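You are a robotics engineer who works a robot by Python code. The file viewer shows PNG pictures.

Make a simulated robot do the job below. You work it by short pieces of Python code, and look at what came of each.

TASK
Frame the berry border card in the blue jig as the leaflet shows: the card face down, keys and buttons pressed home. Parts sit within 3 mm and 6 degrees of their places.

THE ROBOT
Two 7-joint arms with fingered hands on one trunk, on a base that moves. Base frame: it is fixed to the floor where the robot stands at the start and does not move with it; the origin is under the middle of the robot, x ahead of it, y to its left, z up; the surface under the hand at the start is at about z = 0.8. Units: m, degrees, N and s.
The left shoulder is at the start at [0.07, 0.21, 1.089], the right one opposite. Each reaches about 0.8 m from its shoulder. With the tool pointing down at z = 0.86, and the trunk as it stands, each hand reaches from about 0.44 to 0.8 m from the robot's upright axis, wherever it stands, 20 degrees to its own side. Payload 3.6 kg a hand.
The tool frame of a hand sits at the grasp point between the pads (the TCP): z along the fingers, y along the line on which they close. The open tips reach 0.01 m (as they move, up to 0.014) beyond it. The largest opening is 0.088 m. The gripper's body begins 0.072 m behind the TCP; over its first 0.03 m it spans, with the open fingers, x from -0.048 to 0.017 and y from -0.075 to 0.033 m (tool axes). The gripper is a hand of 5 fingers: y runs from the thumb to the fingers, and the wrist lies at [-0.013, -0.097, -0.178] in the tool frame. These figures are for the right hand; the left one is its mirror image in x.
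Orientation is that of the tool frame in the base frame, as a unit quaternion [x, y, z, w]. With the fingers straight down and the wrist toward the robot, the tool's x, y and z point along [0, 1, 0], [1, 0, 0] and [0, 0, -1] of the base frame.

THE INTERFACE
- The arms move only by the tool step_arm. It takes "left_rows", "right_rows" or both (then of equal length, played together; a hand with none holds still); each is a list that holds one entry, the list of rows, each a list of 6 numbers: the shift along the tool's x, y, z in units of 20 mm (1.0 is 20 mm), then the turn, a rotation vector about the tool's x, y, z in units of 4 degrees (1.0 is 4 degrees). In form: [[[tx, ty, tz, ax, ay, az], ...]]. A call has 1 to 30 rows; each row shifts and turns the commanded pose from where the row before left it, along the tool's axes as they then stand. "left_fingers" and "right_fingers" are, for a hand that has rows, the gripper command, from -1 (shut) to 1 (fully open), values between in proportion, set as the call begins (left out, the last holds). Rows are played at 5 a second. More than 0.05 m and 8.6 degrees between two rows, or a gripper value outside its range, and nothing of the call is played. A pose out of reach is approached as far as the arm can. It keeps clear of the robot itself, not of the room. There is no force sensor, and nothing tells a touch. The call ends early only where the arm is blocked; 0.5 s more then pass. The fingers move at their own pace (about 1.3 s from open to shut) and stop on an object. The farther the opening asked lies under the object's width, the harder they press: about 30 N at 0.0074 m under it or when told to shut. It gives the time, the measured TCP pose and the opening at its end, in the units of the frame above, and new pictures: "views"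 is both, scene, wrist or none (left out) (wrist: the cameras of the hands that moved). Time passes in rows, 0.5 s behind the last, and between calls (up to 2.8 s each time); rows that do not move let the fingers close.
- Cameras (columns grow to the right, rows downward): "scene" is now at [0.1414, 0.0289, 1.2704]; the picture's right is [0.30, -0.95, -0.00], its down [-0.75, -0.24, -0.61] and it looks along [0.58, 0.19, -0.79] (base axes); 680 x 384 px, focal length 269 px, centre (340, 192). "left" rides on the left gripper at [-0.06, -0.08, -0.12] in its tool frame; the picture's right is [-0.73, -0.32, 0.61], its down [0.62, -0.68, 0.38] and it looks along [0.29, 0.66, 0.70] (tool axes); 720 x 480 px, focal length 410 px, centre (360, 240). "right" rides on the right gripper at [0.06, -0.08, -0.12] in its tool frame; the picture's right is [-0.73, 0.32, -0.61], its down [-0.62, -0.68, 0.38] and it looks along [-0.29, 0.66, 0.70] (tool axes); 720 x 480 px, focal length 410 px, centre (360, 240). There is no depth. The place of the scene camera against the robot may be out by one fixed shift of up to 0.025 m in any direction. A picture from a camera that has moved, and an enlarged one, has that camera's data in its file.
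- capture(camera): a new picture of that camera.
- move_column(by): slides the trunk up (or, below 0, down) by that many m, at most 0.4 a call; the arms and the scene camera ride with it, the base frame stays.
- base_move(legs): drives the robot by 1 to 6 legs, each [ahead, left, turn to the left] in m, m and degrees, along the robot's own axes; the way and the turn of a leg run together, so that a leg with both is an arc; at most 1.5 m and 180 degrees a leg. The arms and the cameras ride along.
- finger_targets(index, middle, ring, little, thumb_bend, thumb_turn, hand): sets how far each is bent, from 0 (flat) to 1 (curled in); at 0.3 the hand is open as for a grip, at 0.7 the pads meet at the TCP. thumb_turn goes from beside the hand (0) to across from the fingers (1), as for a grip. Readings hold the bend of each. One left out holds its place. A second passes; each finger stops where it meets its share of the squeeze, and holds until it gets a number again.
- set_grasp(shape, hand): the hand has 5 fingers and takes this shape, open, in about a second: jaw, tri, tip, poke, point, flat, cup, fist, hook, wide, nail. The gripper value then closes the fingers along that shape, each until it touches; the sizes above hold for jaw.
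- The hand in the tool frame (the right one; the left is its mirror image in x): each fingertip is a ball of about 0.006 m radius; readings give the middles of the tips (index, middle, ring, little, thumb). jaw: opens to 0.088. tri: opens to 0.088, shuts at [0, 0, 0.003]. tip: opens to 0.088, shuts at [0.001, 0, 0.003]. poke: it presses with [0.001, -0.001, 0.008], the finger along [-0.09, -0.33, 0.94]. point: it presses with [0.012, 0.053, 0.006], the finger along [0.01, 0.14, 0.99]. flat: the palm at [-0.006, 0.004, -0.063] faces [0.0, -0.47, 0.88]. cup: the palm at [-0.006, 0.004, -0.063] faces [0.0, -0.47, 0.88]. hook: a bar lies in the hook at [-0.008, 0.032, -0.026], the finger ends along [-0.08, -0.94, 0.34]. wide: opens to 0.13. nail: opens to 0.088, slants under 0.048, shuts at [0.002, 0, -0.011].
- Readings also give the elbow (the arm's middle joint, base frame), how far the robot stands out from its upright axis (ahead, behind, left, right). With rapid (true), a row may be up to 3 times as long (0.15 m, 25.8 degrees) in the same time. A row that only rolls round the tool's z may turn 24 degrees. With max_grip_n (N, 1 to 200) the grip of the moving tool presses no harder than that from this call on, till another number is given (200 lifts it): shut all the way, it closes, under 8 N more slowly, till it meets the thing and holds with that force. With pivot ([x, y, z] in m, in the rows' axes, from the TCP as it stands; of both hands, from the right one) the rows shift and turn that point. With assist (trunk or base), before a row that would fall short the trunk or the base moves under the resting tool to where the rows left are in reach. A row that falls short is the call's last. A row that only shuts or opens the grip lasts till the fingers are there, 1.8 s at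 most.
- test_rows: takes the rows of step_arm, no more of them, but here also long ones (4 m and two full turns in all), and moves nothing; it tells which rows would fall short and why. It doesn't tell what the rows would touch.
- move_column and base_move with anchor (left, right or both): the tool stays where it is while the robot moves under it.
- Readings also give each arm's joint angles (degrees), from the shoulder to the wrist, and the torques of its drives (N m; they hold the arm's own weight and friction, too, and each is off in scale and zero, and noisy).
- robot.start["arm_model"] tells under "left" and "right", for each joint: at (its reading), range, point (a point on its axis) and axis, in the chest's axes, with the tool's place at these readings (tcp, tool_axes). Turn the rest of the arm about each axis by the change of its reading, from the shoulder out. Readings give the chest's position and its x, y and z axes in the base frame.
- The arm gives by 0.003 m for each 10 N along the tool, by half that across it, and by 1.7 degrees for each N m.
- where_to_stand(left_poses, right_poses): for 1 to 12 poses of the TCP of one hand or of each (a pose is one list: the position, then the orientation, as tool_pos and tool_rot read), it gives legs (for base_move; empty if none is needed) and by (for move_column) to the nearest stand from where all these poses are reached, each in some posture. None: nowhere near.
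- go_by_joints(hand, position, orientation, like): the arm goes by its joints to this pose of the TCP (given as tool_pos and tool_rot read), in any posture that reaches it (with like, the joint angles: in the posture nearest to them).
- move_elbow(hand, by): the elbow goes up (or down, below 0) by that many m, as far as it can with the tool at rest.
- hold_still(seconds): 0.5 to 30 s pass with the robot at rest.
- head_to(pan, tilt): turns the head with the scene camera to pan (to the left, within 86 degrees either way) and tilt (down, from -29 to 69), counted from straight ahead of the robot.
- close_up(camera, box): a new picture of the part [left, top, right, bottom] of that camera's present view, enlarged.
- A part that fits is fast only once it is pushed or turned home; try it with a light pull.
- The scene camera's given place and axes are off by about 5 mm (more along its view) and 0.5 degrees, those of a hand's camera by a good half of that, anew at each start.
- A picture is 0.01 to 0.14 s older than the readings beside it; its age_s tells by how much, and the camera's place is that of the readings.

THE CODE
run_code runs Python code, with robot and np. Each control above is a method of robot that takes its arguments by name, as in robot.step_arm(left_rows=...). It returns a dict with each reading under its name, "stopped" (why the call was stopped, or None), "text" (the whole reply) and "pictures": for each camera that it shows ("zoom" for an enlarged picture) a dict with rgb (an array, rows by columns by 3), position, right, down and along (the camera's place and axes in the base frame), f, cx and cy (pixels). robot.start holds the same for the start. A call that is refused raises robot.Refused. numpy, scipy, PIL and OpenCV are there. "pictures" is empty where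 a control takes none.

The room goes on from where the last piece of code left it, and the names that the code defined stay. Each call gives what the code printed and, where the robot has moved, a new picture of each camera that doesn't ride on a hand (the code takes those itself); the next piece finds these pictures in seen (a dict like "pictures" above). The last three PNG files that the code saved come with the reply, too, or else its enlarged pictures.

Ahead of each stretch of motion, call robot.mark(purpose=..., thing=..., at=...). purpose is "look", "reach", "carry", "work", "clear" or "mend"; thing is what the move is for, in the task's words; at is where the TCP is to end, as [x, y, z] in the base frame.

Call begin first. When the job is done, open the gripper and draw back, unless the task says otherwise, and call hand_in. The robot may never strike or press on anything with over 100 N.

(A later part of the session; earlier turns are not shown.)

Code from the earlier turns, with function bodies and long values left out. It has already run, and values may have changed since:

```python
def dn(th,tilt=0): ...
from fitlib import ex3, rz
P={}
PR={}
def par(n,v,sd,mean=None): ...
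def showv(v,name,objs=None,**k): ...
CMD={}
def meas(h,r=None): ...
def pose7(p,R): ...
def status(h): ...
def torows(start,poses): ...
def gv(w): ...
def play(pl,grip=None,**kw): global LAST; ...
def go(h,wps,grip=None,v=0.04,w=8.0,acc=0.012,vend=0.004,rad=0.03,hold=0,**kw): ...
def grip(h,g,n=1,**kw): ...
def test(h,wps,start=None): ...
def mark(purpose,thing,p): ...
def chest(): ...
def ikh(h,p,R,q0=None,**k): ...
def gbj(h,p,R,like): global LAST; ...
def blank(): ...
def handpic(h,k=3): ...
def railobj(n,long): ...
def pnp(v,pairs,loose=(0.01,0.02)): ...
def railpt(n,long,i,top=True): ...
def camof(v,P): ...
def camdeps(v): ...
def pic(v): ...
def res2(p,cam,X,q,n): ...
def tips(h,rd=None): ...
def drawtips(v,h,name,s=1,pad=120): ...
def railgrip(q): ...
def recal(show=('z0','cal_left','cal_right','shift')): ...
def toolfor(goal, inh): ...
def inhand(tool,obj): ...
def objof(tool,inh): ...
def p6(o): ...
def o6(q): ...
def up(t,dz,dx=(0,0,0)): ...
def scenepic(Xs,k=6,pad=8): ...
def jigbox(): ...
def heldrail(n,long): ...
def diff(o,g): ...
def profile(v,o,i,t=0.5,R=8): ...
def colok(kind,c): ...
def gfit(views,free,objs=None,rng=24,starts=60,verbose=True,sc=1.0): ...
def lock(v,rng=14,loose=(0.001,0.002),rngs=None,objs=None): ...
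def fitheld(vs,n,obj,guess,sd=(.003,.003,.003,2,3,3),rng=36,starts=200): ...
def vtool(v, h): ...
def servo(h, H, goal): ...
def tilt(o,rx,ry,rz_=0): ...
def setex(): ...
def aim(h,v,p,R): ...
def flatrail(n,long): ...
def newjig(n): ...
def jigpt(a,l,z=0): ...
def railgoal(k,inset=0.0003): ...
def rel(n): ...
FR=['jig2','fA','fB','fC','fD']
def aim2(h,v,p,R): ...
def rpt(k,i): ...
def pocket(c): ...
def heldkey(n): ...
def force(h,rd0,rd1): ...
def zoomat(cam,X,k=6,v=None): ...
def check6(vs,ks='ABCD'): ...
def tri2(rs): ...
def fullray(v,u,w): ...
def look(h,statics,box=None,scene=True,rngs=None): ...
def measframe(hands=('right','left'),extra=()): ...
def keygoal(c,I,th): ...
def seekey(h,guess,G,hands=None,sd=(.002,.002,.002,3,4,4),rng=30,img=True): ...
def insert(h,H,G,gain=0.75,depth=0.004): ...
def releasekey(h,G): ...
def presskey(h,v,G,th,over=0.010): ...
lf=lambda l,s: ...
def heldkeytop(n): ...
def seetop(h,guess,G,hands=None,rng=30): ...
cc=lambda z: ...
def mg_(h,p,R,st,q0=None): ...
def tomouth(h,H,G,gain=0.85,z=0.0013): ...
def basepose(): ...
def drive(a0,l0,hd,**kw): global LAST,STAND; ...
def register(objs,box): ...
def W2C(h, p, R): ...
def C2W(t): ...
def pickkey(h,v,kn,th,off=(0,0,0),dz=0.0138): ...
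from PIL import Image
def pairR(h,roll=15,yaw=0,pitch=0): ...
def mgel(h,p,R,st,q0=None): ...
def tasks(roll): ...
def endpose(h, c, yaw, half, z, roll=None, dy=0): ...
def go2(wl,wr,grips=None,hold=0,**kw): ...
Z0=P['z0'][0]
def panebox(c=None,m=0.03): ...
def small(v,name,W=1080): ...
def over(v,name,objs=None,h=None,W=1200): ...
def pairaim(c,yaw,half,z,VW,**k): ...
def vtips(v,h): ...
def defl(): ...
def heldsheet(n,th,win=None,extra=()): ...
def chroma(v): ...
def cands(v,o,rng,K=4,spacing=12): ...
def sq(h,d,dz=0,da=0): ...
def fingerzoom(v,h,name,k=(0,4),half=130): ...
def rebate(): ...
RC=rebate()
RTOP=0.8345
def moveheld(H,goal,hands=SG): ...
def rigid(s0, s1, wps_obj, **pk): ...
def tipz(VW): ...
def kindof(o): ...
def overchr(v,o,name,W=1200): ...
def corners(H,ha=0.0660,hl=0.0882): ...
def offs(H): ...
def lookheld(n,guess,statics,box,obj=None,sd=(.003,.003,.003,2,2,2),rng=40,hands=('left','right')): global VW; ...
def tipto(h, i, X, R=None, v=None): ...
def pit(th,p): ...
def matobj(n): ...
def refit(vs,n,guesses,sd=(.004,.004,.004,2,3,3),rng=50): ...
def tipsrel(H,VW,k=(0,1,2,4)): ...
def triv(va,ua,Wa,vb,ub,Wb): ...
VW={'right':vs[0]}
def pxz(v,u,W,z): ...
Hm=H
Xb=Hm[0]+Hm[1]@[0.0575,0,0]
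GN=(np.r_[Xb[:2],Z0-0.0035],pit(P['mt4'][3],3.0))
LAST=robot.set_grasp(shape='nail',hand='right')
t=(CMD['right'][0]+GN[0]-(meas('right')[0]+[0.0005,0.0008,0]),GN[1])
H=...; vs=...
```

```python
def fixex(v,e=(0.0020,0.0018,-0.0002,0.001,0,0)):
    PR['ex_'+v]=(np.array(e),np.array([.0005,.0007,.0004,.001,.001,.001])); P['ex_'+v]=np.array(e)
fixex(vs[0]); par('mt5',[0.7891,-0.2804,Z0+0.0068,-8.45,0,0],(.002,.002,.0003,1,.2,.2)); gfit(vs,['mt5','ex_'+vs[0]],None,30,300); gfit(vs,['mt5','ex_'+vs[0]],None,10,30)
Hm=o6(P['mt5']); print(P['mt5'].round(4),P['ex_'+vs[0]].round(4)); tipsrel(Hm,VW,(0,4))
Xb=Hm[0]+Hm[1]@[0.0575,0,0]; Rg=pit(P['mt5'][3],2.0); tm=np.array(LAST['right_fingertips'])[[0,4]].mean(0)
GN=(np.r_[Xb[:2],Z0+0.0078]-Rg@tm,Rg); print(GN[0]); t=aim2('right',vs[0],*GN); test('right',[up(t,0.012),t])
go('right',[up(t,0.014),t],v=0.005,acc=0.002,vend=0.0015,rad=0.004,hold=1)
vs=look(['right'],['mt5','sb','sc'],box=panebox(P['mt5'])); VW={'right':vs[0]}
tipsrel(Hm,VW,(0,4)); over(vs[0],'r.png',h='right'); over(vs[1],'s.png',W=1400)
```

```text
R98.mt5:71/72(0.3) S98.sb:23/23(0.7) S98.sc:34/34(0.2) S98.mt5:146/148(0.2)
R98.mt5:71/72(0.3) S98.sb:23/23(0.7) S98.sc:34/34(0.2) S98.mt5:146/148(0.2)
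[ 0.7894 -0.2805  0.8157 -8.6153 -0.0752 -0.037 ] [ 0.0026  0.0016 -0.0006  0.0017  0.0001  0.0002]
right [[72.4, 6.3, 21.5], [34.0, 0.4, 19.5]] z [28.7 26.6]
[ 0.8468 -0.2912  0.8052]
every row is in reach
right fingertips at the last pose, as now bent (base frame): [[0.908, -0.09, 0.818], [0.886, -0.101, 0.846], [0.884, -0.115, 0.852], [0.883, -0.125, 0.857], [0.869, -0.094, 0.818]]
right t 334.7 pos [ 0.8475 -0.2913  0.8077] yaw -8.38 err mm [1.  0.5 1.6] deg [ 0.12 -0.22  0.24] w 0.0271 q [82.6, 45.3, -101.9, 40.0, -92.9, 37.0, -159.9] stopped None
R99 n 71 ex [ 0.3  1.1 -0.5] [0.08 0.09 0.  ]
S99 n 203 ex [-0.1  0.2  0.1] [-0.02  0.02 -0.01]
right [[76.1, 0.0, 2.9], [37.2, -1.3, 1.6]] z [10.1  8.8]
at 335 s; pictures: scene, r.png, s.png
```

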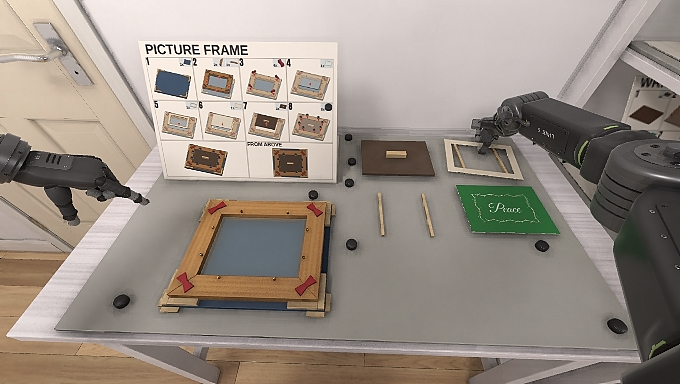

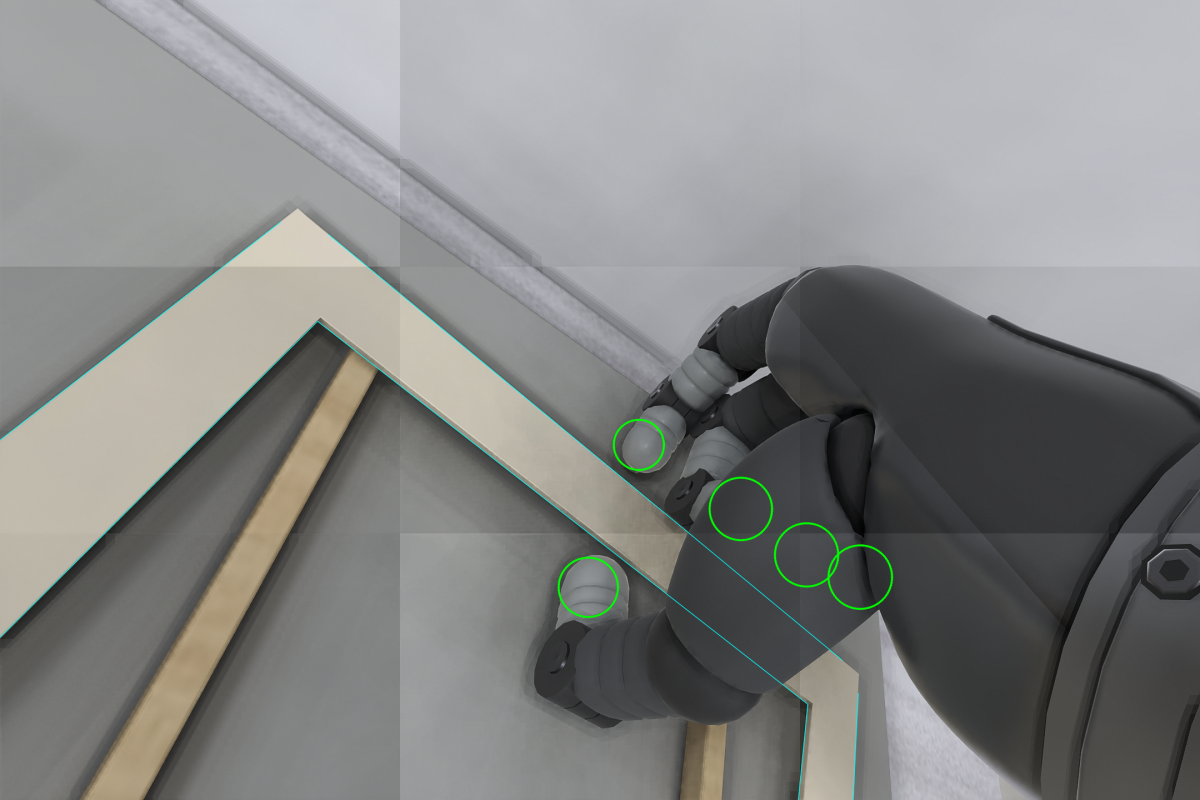

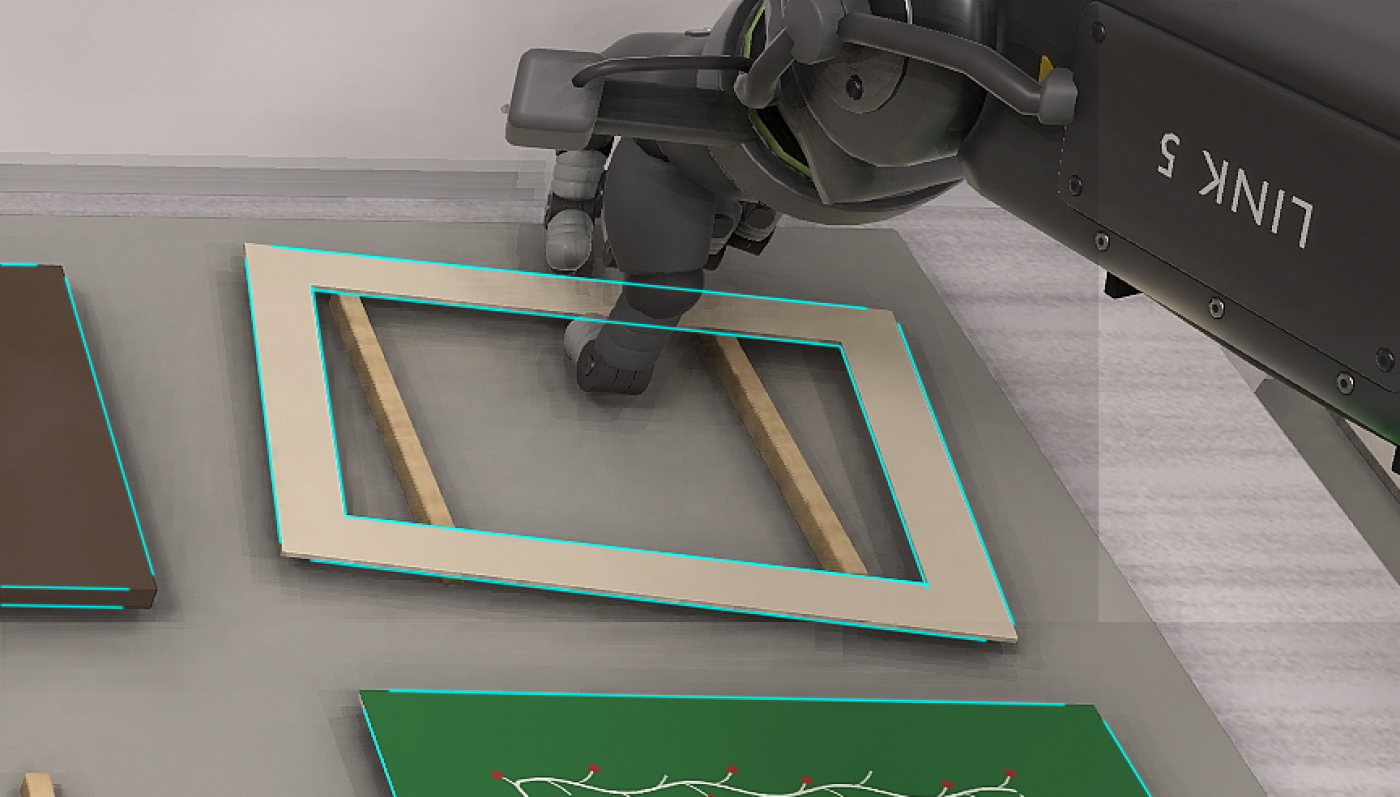

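```python
Rg=pit(P['mt5'][3],0.5)
go('right',[(CMD['right'][0]+[0.0005,0.0005,0.0030],Rg)],v=0.0015,acc=0.001,vend=0.001,hold=1)
vs=look(['right'],['mt5','sb','sc'],box=panebox(P['mt5'])); VW={'right':vs[0]}
tipsrel(Hm,VW,(0,4))
zz=vtips(vs[0],'right')[[0,4],2]-Z0
if 0.0105<zz.min() and zz.max()<0.0132:
    grip('right',-1,1,max_grip_n=4); print(LAST['right_fingertips'])
    vs,H=lookheld('mt6',Hm,['sb','sc'],panebox(P['mt5']),obj=matobj('mt6'),hands=('right',),sd=(.002,.002,.001,1,1,1),rng=40)
    print(((corners(H)[:,2]-Z0)*1000).round(1))
a=zoomat('right',meas('right')[0]+[0,0,0.008],k=6,v=vs[0]); b=zoomat('scene',meas('right')[0]+[0,0,0.008],k=12,v=vs[1])
```

```text
right t 335.7 pos [ 0.8466 -0.2906  0.8088] yaw -8.54 err mm [-0.4  0.7 -0.3] deg [-0.14 -0.21  0.07] w 0.0271 q [82.7, 43.9, -101.1, 37.3, -91.2, 39.3, -162.6] stopped None
R100 n 72 ex [ 1.7  2.2 -1.6] [ 0.1  -0.01  0.08]
S100 n 203 ex [-0.1  0.2  0.1] [-0.02  0.01 -0.01]
right [[76.9, 2.1, 2.6], [38.0, 0.8, 2.2]] z [9.8 9.4]
at 336 s; pictures: scene, 2133_zoom.png, 2135_zoom.png, 2137_zoom.png
```

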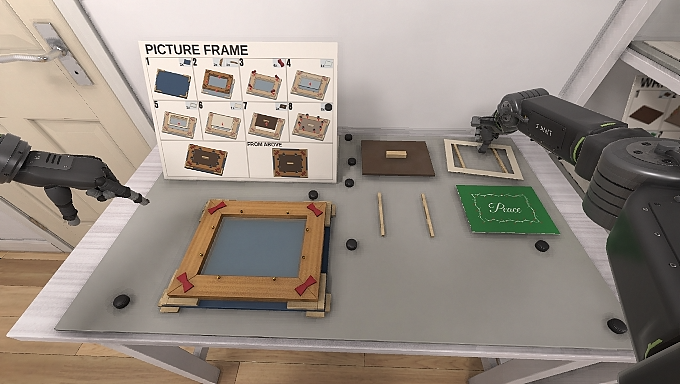

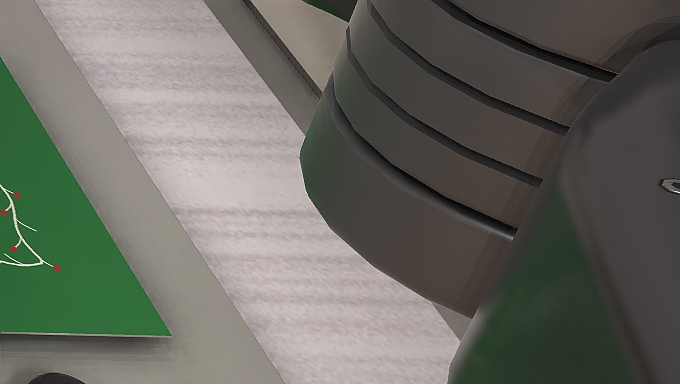

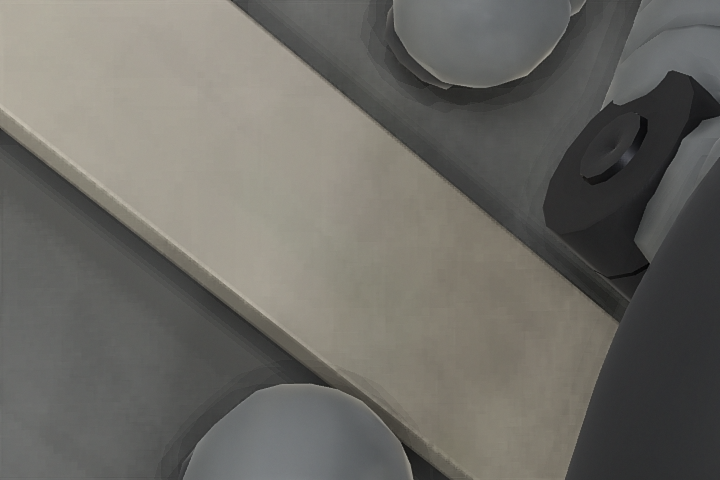

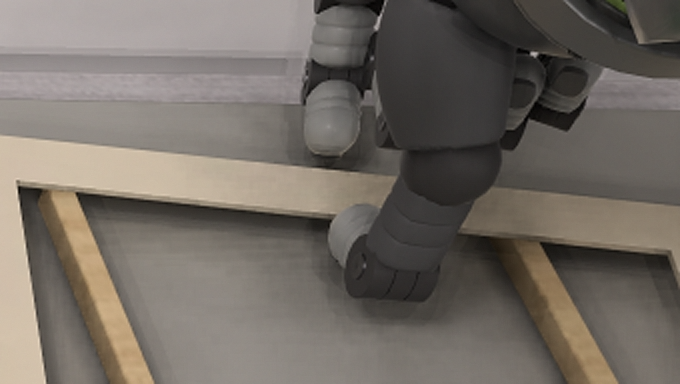

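```python
go('right',[up(CMD['right'],0.0015,(0,-0.001,0))],v=0.001,acc=0.001,vend=0.001)
grip('right',-1,1,max_grip_n=4); print(LAST['right_fingertips'])
def lookmat(n,guess,statics=('sb','sc'),box=None,sd=(.002,.002,.002,2,2,2),rng=40,e=(0.0015,0.0016,-0.0006,0.001,0,0)):
    global VW
    vs=look(['right'],list(statics),box=box or panebox(P['mt5'])); VW={'right':vs[0]}; fixex(vs[0],e)
    fitheld(vs,n,matobj(n),guess,sd=sd,rng=rng)
    gfit(vs,[n,'ex_'+vs[0]],None,24,200,verbose=False); gfit(vs,[n,'ex_'+vs[0]],None,10,30)
    H=o6(P[n]); print(P[n].round(4),P['ex_'+vs[0]].round(4),((corners(H)[:,2]-Z0)*1000).round(1)); tipsrel(H,VW,(0,4)); return vs,H
vs,H=lookmat('mt6',Hm)
over(vs[0],'r.png',h='right'); a=zoomat('right',meas('right')[0]+[0,0,0.008],k=6,v=vs[0]); Image.fromarray(a['rgb']).save('a.png')
b=zoomat('scene',meas('right')[0]+[0,0,0.008],k=8,v=vs[1]); Image.fromarray(b['rgb']).save('b.png')
```

```text
right t 336.3 pos [ 0.8465 -0.2907  0.8114] yaw -8.54 err mm [-0.5  1.7  0.8] deg [-0.14 -0.21  0.07] w 0.0271 q [82.7, 43.7, -100.8, 36.7, -90.8, 39.5, -163.3] stopped None
right t 338.8 pos [ 0.8467 -0.2912  0.8126] yaw -8.54 err mm [-0.4  1.1  2. ] deg [-0.14 -0.21  0.07] w 0.0112 q [82.8, 43.9, -101.1, 37.3, -91.2, 39.4, -162.7] stopped None
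[[0.0029, 0.0104, -0.0102], [-0.0071, -0.0033, -0.0463], [-0.0211, -0.0051, -0.0515], [-0.0311, -0.0061, -0.0566], [0.0021, -0.0155, -0.0108]]
no edges
R101 n 0 ex [0. 0. 0.] [0. 0. 0.]
S101 n 57 ex [-0.1  0.   0.1] [-0.02  0.02  0.01]
R101.mt6:51/66(0.6) S101.mt6:140/147(0.4)
mt6 [ 0.7889 -0.2813  0.8153 -7.6149 -0.2665  0.0704] sd [0.0001 0.     0.0001 0.0447 0.0539 0.0646] vs guess [-0.43 -0.85 -0.4   1.   -0.19  0.11]
R101.mt6:68/70(0.2) S101.sb:24/24(0.5) S101.sc:33/33(0.2) S101.mt6:143/147(0.1)
[ 0.7886 -0.2807  0.8158 -7.5576 -0.0225  0.0495] [ 0.0022  0.0022 -0.0004  0.0013 -0.0002  0.0003] [7.  7.1 7.2 7.2]
right [[69.7, 0.7, 6.6], [43.8, 0.3, 6.8]] z [13.7 13.9]
at 339 s; pictures: scene, r.png, a.png, b.png
```

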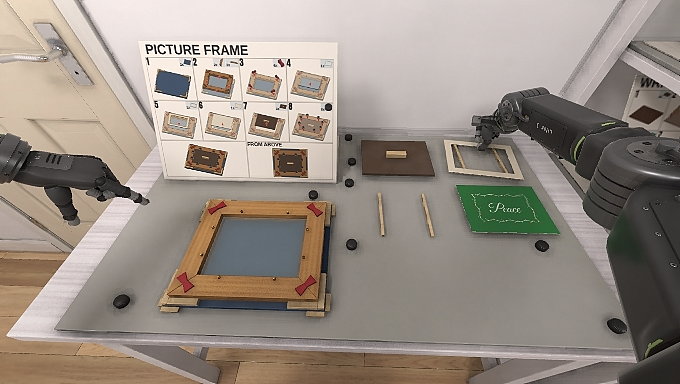

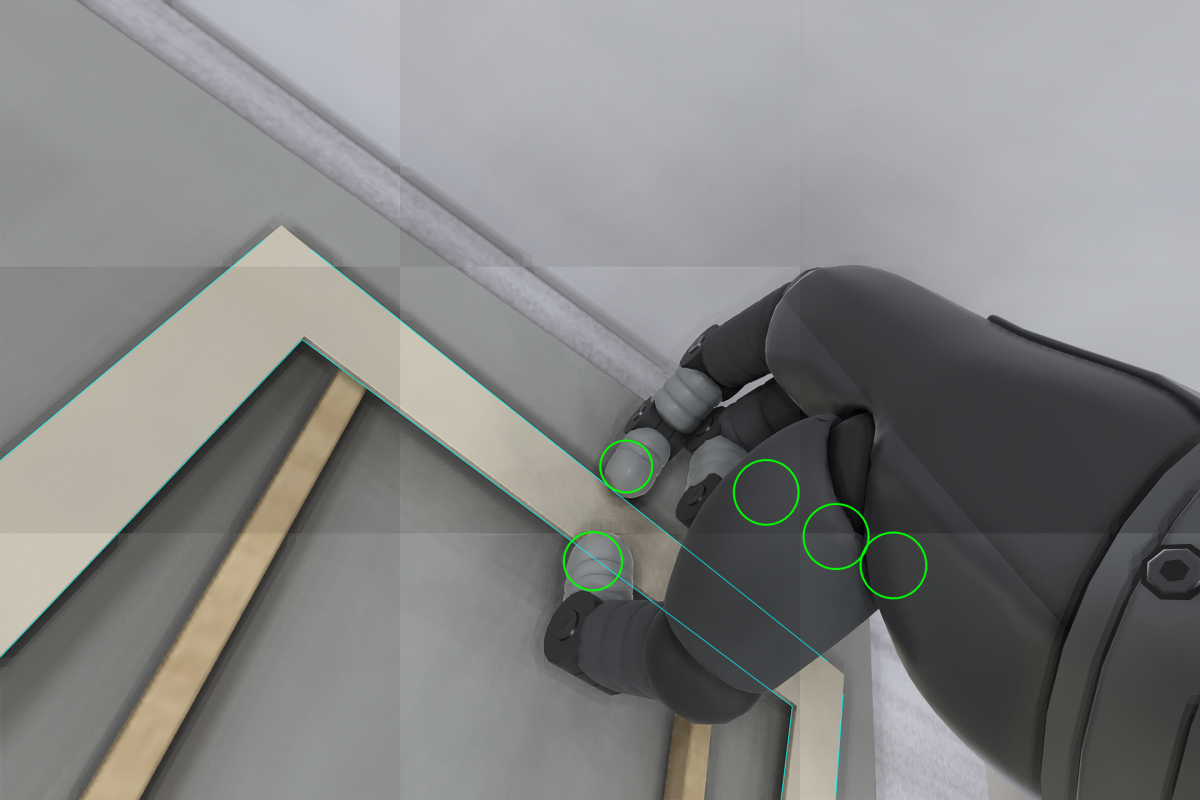

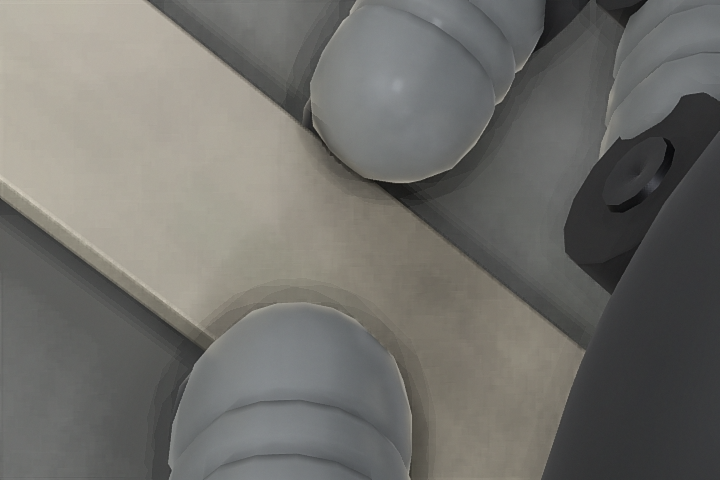

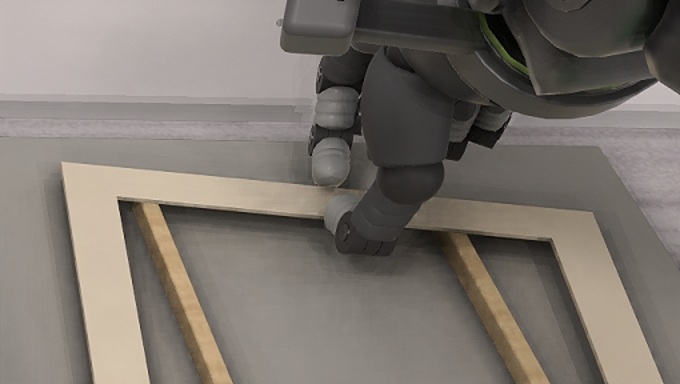

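```python
go('right',[up(CMD['right'],-0.0012)],v=0.0006,acc=0.001,vend=0.0006,hold=2); print(LAST['right_fingertips'])
vs,H=lookmat('mt7',H)
a=zoomat('right',meas('right')[0]+[0,0,0.008],k=6,v=vs[0]); Image.fromarray(a['rgb']).save('a.png')
b=zoomat('scene',meas('right')[0]+[0,0,0.008],k=12,v=vs[1]); Image.fromarray(b['rgb']).save('b.png')
```

```text
right t 339.9 pos [ 0.8463 -0.2911  0.8124] yaw -8.54 err mm [-0.7  1.2  3. ] deg [-0.14 -0.21  0.07] w 0.0112 q [82.8, 44.0, -101.1, 37.5, -91.2, 39.4, -162.6] stopped None
[[0.0029, 0.0104, -0.0102], [-0.0071, -0.0033, -0.0463], [-0.0211, -0.0051, -0.0515], [-0.0311, -0.0061, -0.0566], [0.0029, -0.0147, -0.0116]]
no edges
R102 n 0 ex [0. 0. 0.] [0. 0. 0.]
S102 n 57 ex [-0.1  0.   0.1] [-0.02  0.01  0.01]
R102.mt7:66/70(0.4) S102.mt7:129/147(0.7)
mt7 [ 0.7878 -0.2813  0.8156 -7.4593 -0.182   0.235 ] sd [0.0001 0.     0.0001 0.0439 0.0522 0.0635] vs guess [-0.8  -0.64 -0.18  0.1  -0.16  0.19]
R102.mt7:66/70(0.2) S102.sb:24/24(0.4) S102.sc:33/33(0.2) S102.mt7:144/148(0.1)
[ 0.7882 -0.2807  0.8157 -7.4114 -0.0173  0.0396] [ 0.0022  0.0022 -0.0005  0.0014 -0.0002  0.0003] [7.  7.1 7.2 7.1]
right [[69.7, 0.6, 6.4], [44.6, 1.1, 7.5]] z [13.4 14.5]
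at 340 s; pictures: scene, a.png, b.png
```

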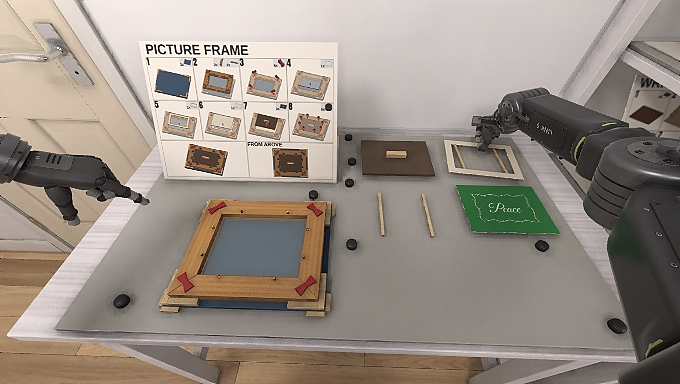

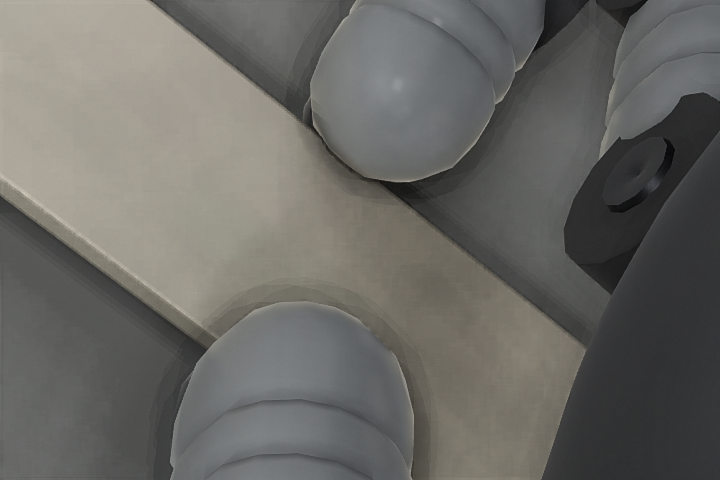

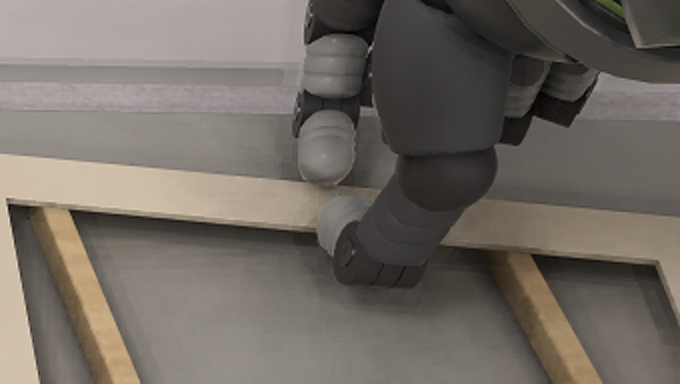

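```python
go('right',[up(CMD['right'],0.009)],v=0.003,acc=0.002,vend=0.002,hold=1); print(LAST['right_fingertips'])
vs,H=lookmat('mt8',up(H,0.005),sd=(.002,.002,.003,2,3,3),rng=50)
over(vs[0],'r.png',h='right'); over(vs[1],'s.png',W=1400)
```

```text
right t 341.3 pos [ 0.8449 -0.2927  0.8174] yaw -8.54 err mm [-2.1 -0.3 -1. ] deg [-0.14 -0.21  0.07] w 0.0112 q [83.8, 44.8, -101.3, 38.8, -91.8, 40.1, -161.9] stopped None
[[0.0032, 0.0096, -0.0096], [-0.0071, -0.0033, -0.0463], [-0.0211, -0.0051, -0.0515], [-0.0311, -0.0061, -0.0566], [0.002, -0.0143, -0.0109]]
no edges
R103 n 0 ex [0. 0. 0.] [0. 0. 0.]
S103 n 57 ex [-0.1  0.   0.1] [-0.02  0.02  0.01]
R103.mt8:67/71(0.4) S103.mt8:127/151(0.5)
mt8 [ 0.7882 -0.2824  0.8215 -7.0408 -4.9789 -0.2309] sd [0.0001 0.     0.0001 0.0435 0.0546 0.0636] vs guess [-0.06 -1.67  0.8   0.37 -4.96 -0.27]
R103.mt8:70/71(0.2) S103.sb:24/24(0.4) S103.sc:33/33(0.1) S103.mt8:144/149(0.1)
[ 0.7876 -0.282   0.8218 -6.8396 -4.6491  0.1221] [ 0.0012  0.0023 -0.001   0.0011  0.0004 -0.0003] [ 5.8 20.1 20.4  6.1]
right [[67.2, -0.5, 4.2], [43.2, -1.0, 5.2]] z [17.3 18.3]
at 341 s; pictures: scene, r.png, s.png
```

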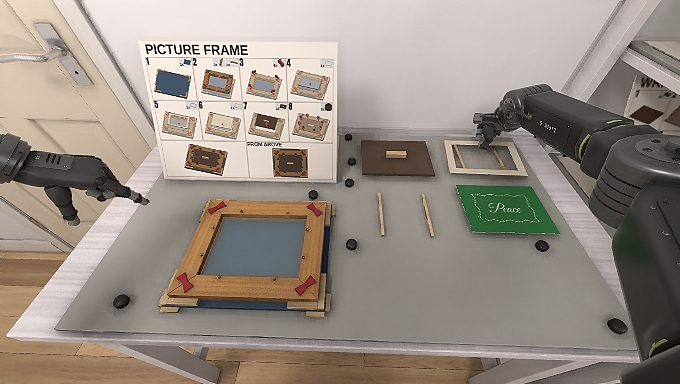

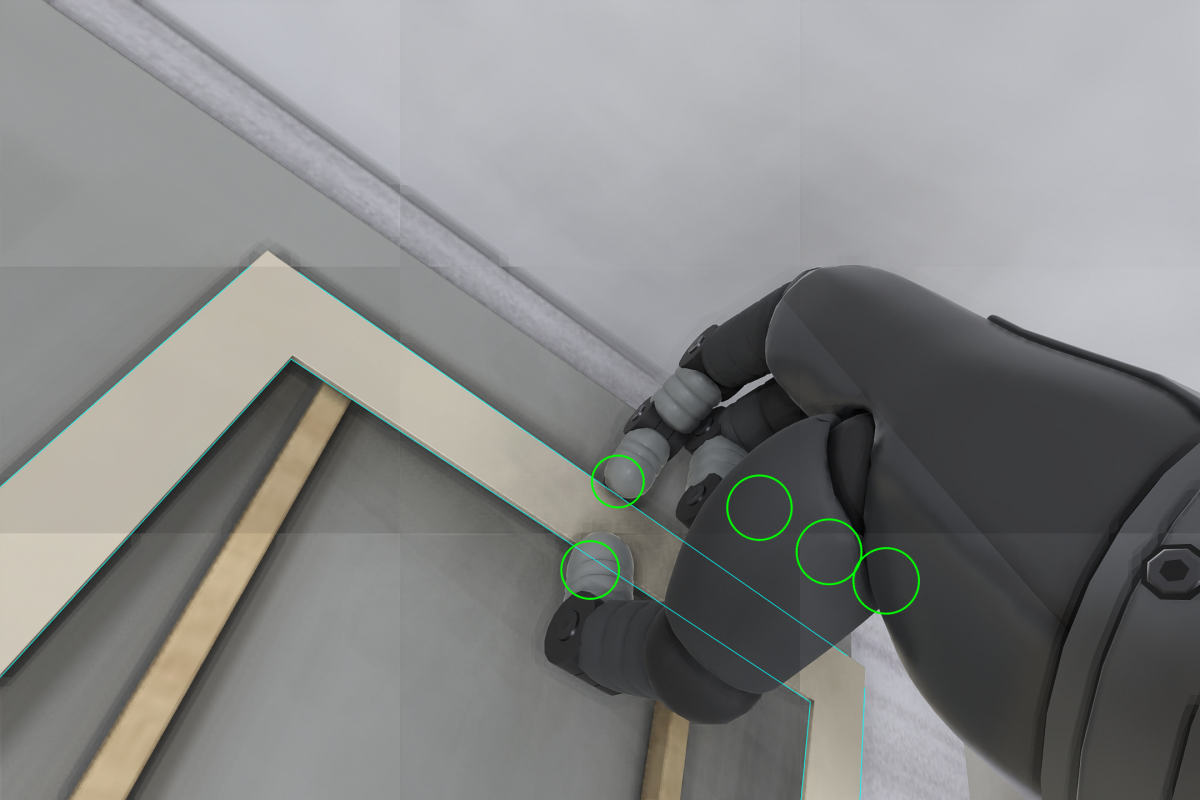

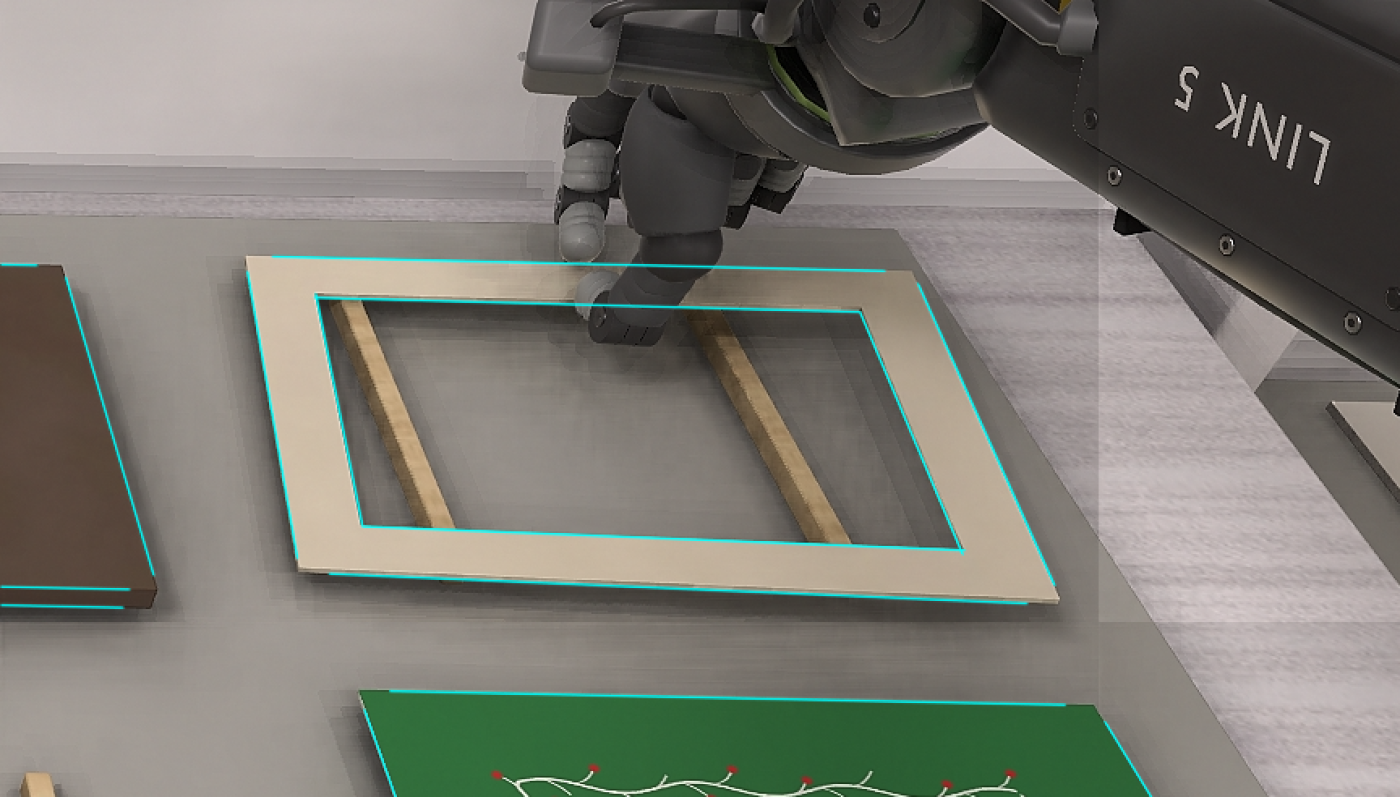

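```python
H8=H; T8=vtool(vs[0],'right')
goal=(H[0]+[-0.006,0.003,0.016],rz(-6.8))
go('right',[up(CMD['right'],0.006),servo('right',H,goal)],v=0.005,w=1.5,acc=0.002,vend=0.002,rad=0.004,hold=2); print(LAST['right_fingertips'])
vs,H=lookmat('mt9',goal,sd=(.002,.002,.003,2,3,3),rng=50)
def relin(H,Tl): return p6((Tl[1].T@(H[0]-Tl[0]),dn(0)@Tl[1].T@H[1]))
print(relin(H8,T8).round(4),relin(H,vtool(vs[0],'right')).round(4))
over(vs[0],'r.png',h='right'); over(vs[1],'s.png',W=1400)
```

```text
right t 342.8 pos [ 0.8392 -0.2882  0.835 ] yaw -8.72 err mm [-1.9  0.9  0.7] deg [-0.04  0.07 -0.11] w 0.0108 q [84.9, 48.4, -99.2, 43.2, -89.2, 41.2, -162.2] stopped None
[[0.0032, 0.0096, -0.0096], [-0.0071, -0.0033, -0.0463], [-0.0206, -0.0048, -0.0536], [-0.0311, -0.0061, -0.0566], [0.003, -0.0151, -0.0108]]
no edges
R104 n 0 ex [0. 0. 0.] [0. 0. 0.]
S104 n 57 ex [-0.1  0.   0. ] [-0.02  0.02  0.02]
R104.mt9:69/71(0.3) S104.mt9:135/152(0.7)
mt9 [  0.7832  -0.2743   0.8348 -11.4123  -4.3745  -2.9498] sd [0.0001 0.     0.0001 0.0419 0.0572 0.0638] vs guess [ 1.66  4.73 -2.96 -4.61 -4.37 -2.95]
R104.mt9:69/72(0.2) S104.sb:24/24(0.4) S104.sc:33/33(0.1) S104.mt9:144/152(0.2)
[  0.7827  -0.2745   0.8348 -11.4366  -4.5418  -2.7598] [ 0.0009  0.0014 -0.0007  0.0004  0.0005  0.0002] [22.3 36.3 29.9 16. ]
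right [[67.0, -0.3, 6.0], [42.4, -1.9, 8.1]] z [35.4 36.4]
[ 0.0013 -0.0576 -0.0063  1.7877 -4.5822  0.8119] [ 0.0053 -0.0571 -0.0006 -2.5803 -9.188  -2.5719]
at 343 s; pictures: scene, r.png, s.png
```

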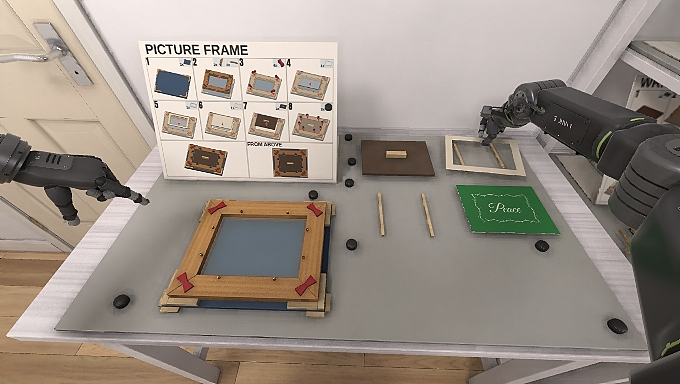

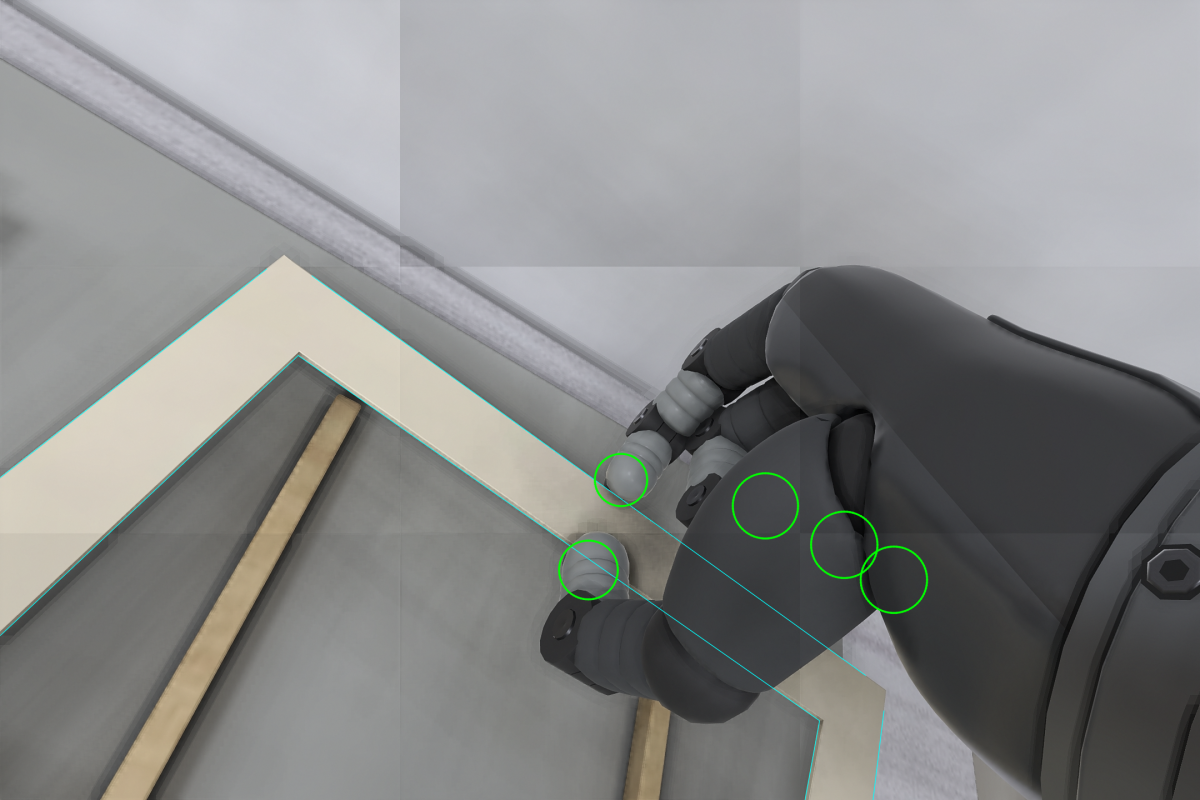

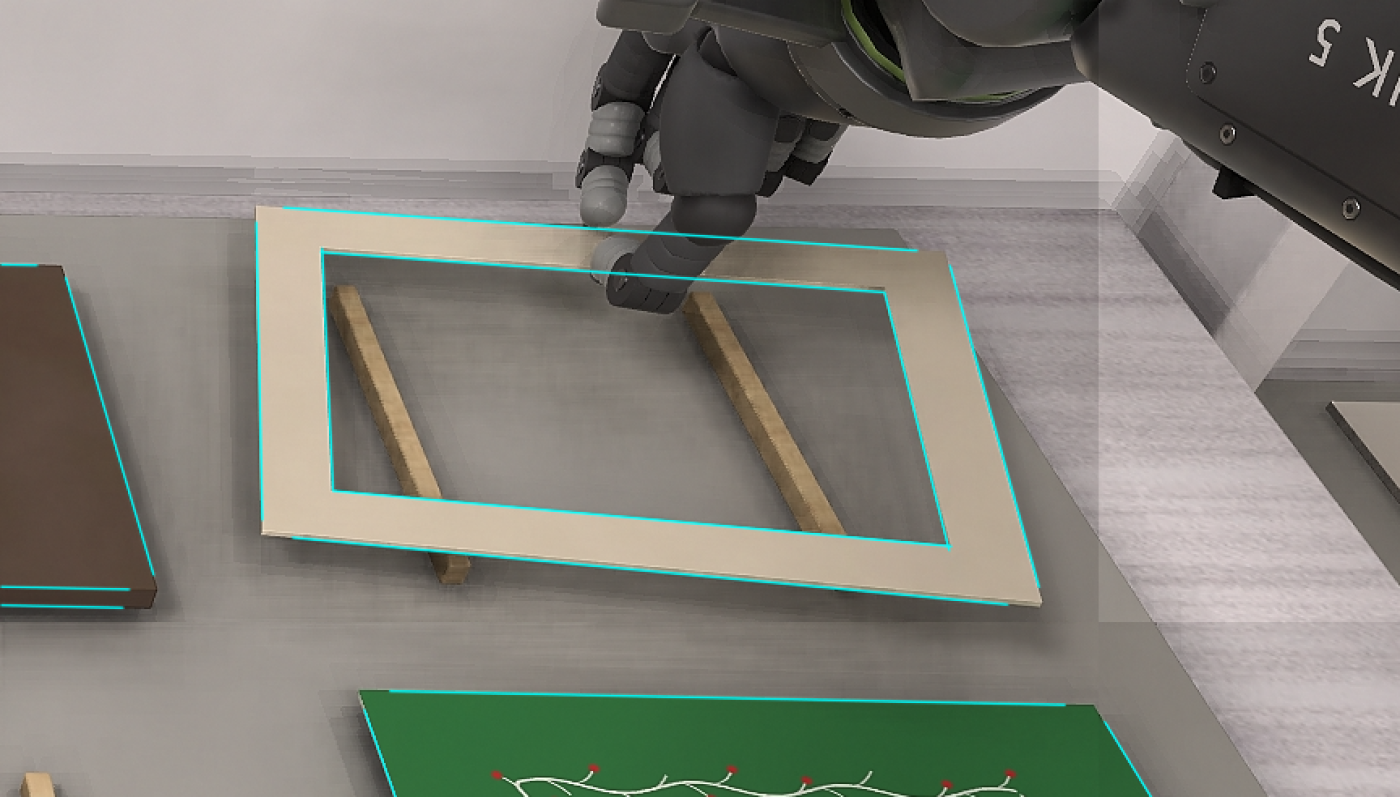

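```python
r9=relin(H,vtool(vs[0],'right'))
LAST=robot.hold_still(seconds=1.5)
vs,H=lookmat('mt10',H,sd=(.002,.002,.003,2,3,3),rng=50)
print(r9.round(4),relin(H,vtool(vs[0],'right')).round(4))
a=zoomat('right',meas('right')[0]+[0,0,0.008],k=6,v=vs[0]); Image.fromarray(a['rgb']).save('a.png'); over(vs[1],'s.png',W=1400)
```

```text
no edges
R105 n 0 ex [0. 0. 0.] [0. 0. 0.]
S105 n 57 ex [-0.1  0.   0.1] [-0.02  0.01  0.01]
R105.mt10:68/71(0.4) S105.mt10:110/152(0.9)
mt10 [  0.7832  -0.2742   0.8349 -11.3457  -4.2911  -2.8935] sd [0.0001 0.     0.0001 0.0424 0.0574 0.0645] vs guess [ 0.43  0.22  0.16  0.09  0.25 -0.14]
R105.mt10:70/72(0.2) S105.sb:24/24(0.4) S105.sc:33/33(0.1) S105.mt10:142/152(0.2)
[  0.7826  -0.2746   0.8347 -11.4121  -4.558   -2.7662] [ 0.0008  0.0012 -0.0007  0.0004  0.0005  0.0001] [22.3 36.3 29.9 15.9]
right [[66.9, -0.3, 6.1], [42.3, -1.9, 8.2]] z [35.4 36.4]
[ 0.0053 -0.0571 -0.0006 -2.5803 -9.188  -2.5719] [ 0.0054 -0.0569 -0.0005 -2.6343 -9.2059 -2.5786]
at 344 s; pictures: scene, a.png, s.png
```

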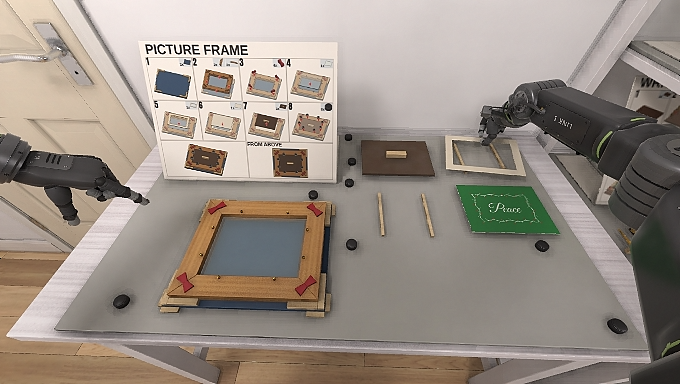

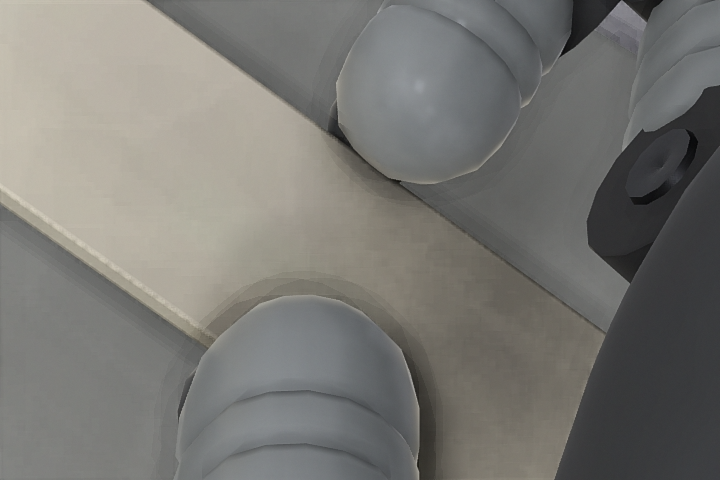

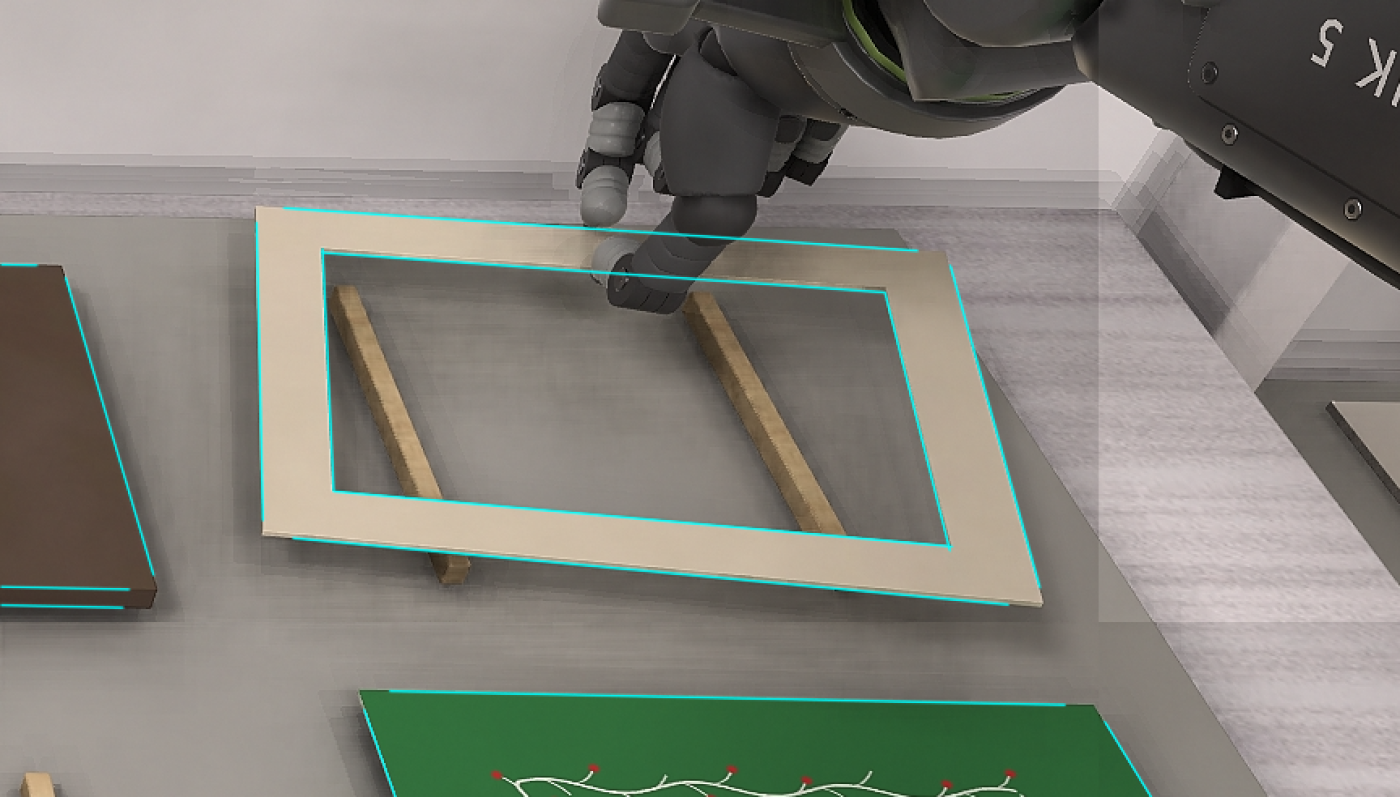

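```python
def pose(p,yaw,rx=0,ry=0): return o6(np.r_[p,yaw,rx,ry])
goal=pose(np.r_[RC+[0.001,0],RTOP+0.016],0.12,0,-3.0)
wo=[pose([0.770,-0.265,0.864],-9,-2,-3),pose([0.62,-0.10,0.868],-4,0,-3),pose([0.515,0.16,0.866],0,0,-3),up(goal,0.012),goal]
wps=[servo('right',H,q) for q in wo]; test('right',wps)
mark('carry','cream mat',wps[-1][0])
go('right',wps,v=0.024,w=3,acc=0.003,vend=0.002,rad=0.06,hold=1)
vs=look(['right','left'],FR); VW={'right':vs[0]}
H=fitheld(vs,'mt11',matobj('mt11'),goal,sd=(.003,.003,.003,2,2,2),rng=50)
def joint(vs,n,scs=(2.0,1.2)):
    for v in vs: PR['ex_'+v]=(P['ex_'+v].copy(),np.array([0.0002 if v[0]=='S' else 0.0007]*3+[0.0005 if v[0]=='S' else 0.0015]*3))
    for sc in scs: gfit(vs,[n]+['ex_'+v for v in vs],None,int(10*sc),40,sc=sc,verbose=sc<2)
    H=o6(P[n]); print(P[n].round(4),offs(H)); return H
H=joint(vs,'mt11'); tipsrel(H,VW,(0,4)); print(relin(H,vtool(vs[0],'right')).round(4))
over(vs[0],'r.png',h='right'); over(vs[1],'l.png'); showv(vs[2],'s.png')
```

```text
every row is in reach
right fingertips at the last pose, as now bent (base frame): [[0.509, 0.361, 0.86], [0.5, 0.342, 0.894], [0.502, 0.327, 0.899], [0.504, 0.317, 0.901], [0.485, 0.354, 0.861]]
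right t 352.6 pos [0.5679 0.2337 0.8507] yaw 2.89 err mm [-0.8 -0.8  0.6] deg [-0.09 -0.26 -0.09] w 0.0103 q [100.8, 6.8, -113.0, 101.9, -125.4, 70.4, -62.4] stopped None
R106 n 172 ex [ 2.   4.2 -1.8] [-0.05 -0.07 -0.1 ]
L106 n 396 ex [ 0.7  0.3 -0.3] [-0.04 -0.08  0.05]
S106 n 548 ex [ 0.  -0.2 -0.2] [ 0.   -0.02  0.03]
R106.mt11:21/38(1.0) L106.mt11:98/142(0.9) S106.mt11:74/148(1.2)
mt11 [ 0.5101  0.2384  0.8513  1.6488 -9.6736 -1.4796] sd [0.     0.     0.0001 0.0439 0.0439 0.0647] vs guess [ 1.57  1.58  0.77  1.53 -9.67  1.52]
R106.jig2:54/57(0.5) R106.fA:53/54(0.4) R106.fB:9/13(0.8) R106.fD:47/56(0.5) R106.mt11:72/73(0.2) L106.jig2:134/140(0.1) L106.fA:115/135(0.5) L106.fB:13/19(0.6) L106.fC:48/69(0.7) L106.fD:39/47(0.6) L106.mt11:129/138(0.4) S106.jig2:141/166(0.5) S106.fA:77/86(0.2) S106.fB:110/116(0.4) S106.fC:117/145(0.5) S106.fD:37/45(0.6) S106.mt11:142/170(0.3)
[  0.51     0.2366   0.8521   0.9851 -12.5317  -1.4909] [[1.3, -1.1, 0.1], [3.4, 3.1, 38.4], [3.5, 0.7, 35.0], [1.4, -3.5, -3.3]]
right [[68.6, -2.6, 5.0], [43.5, -2.5, 6.3]] z [50.6 51.3]
[  0.0038  -0.0585  -0.0038  -1.6186 -21.5969  -0.467 ]
at 353 s; pictures: scene, r.png, l.png, s.png
```

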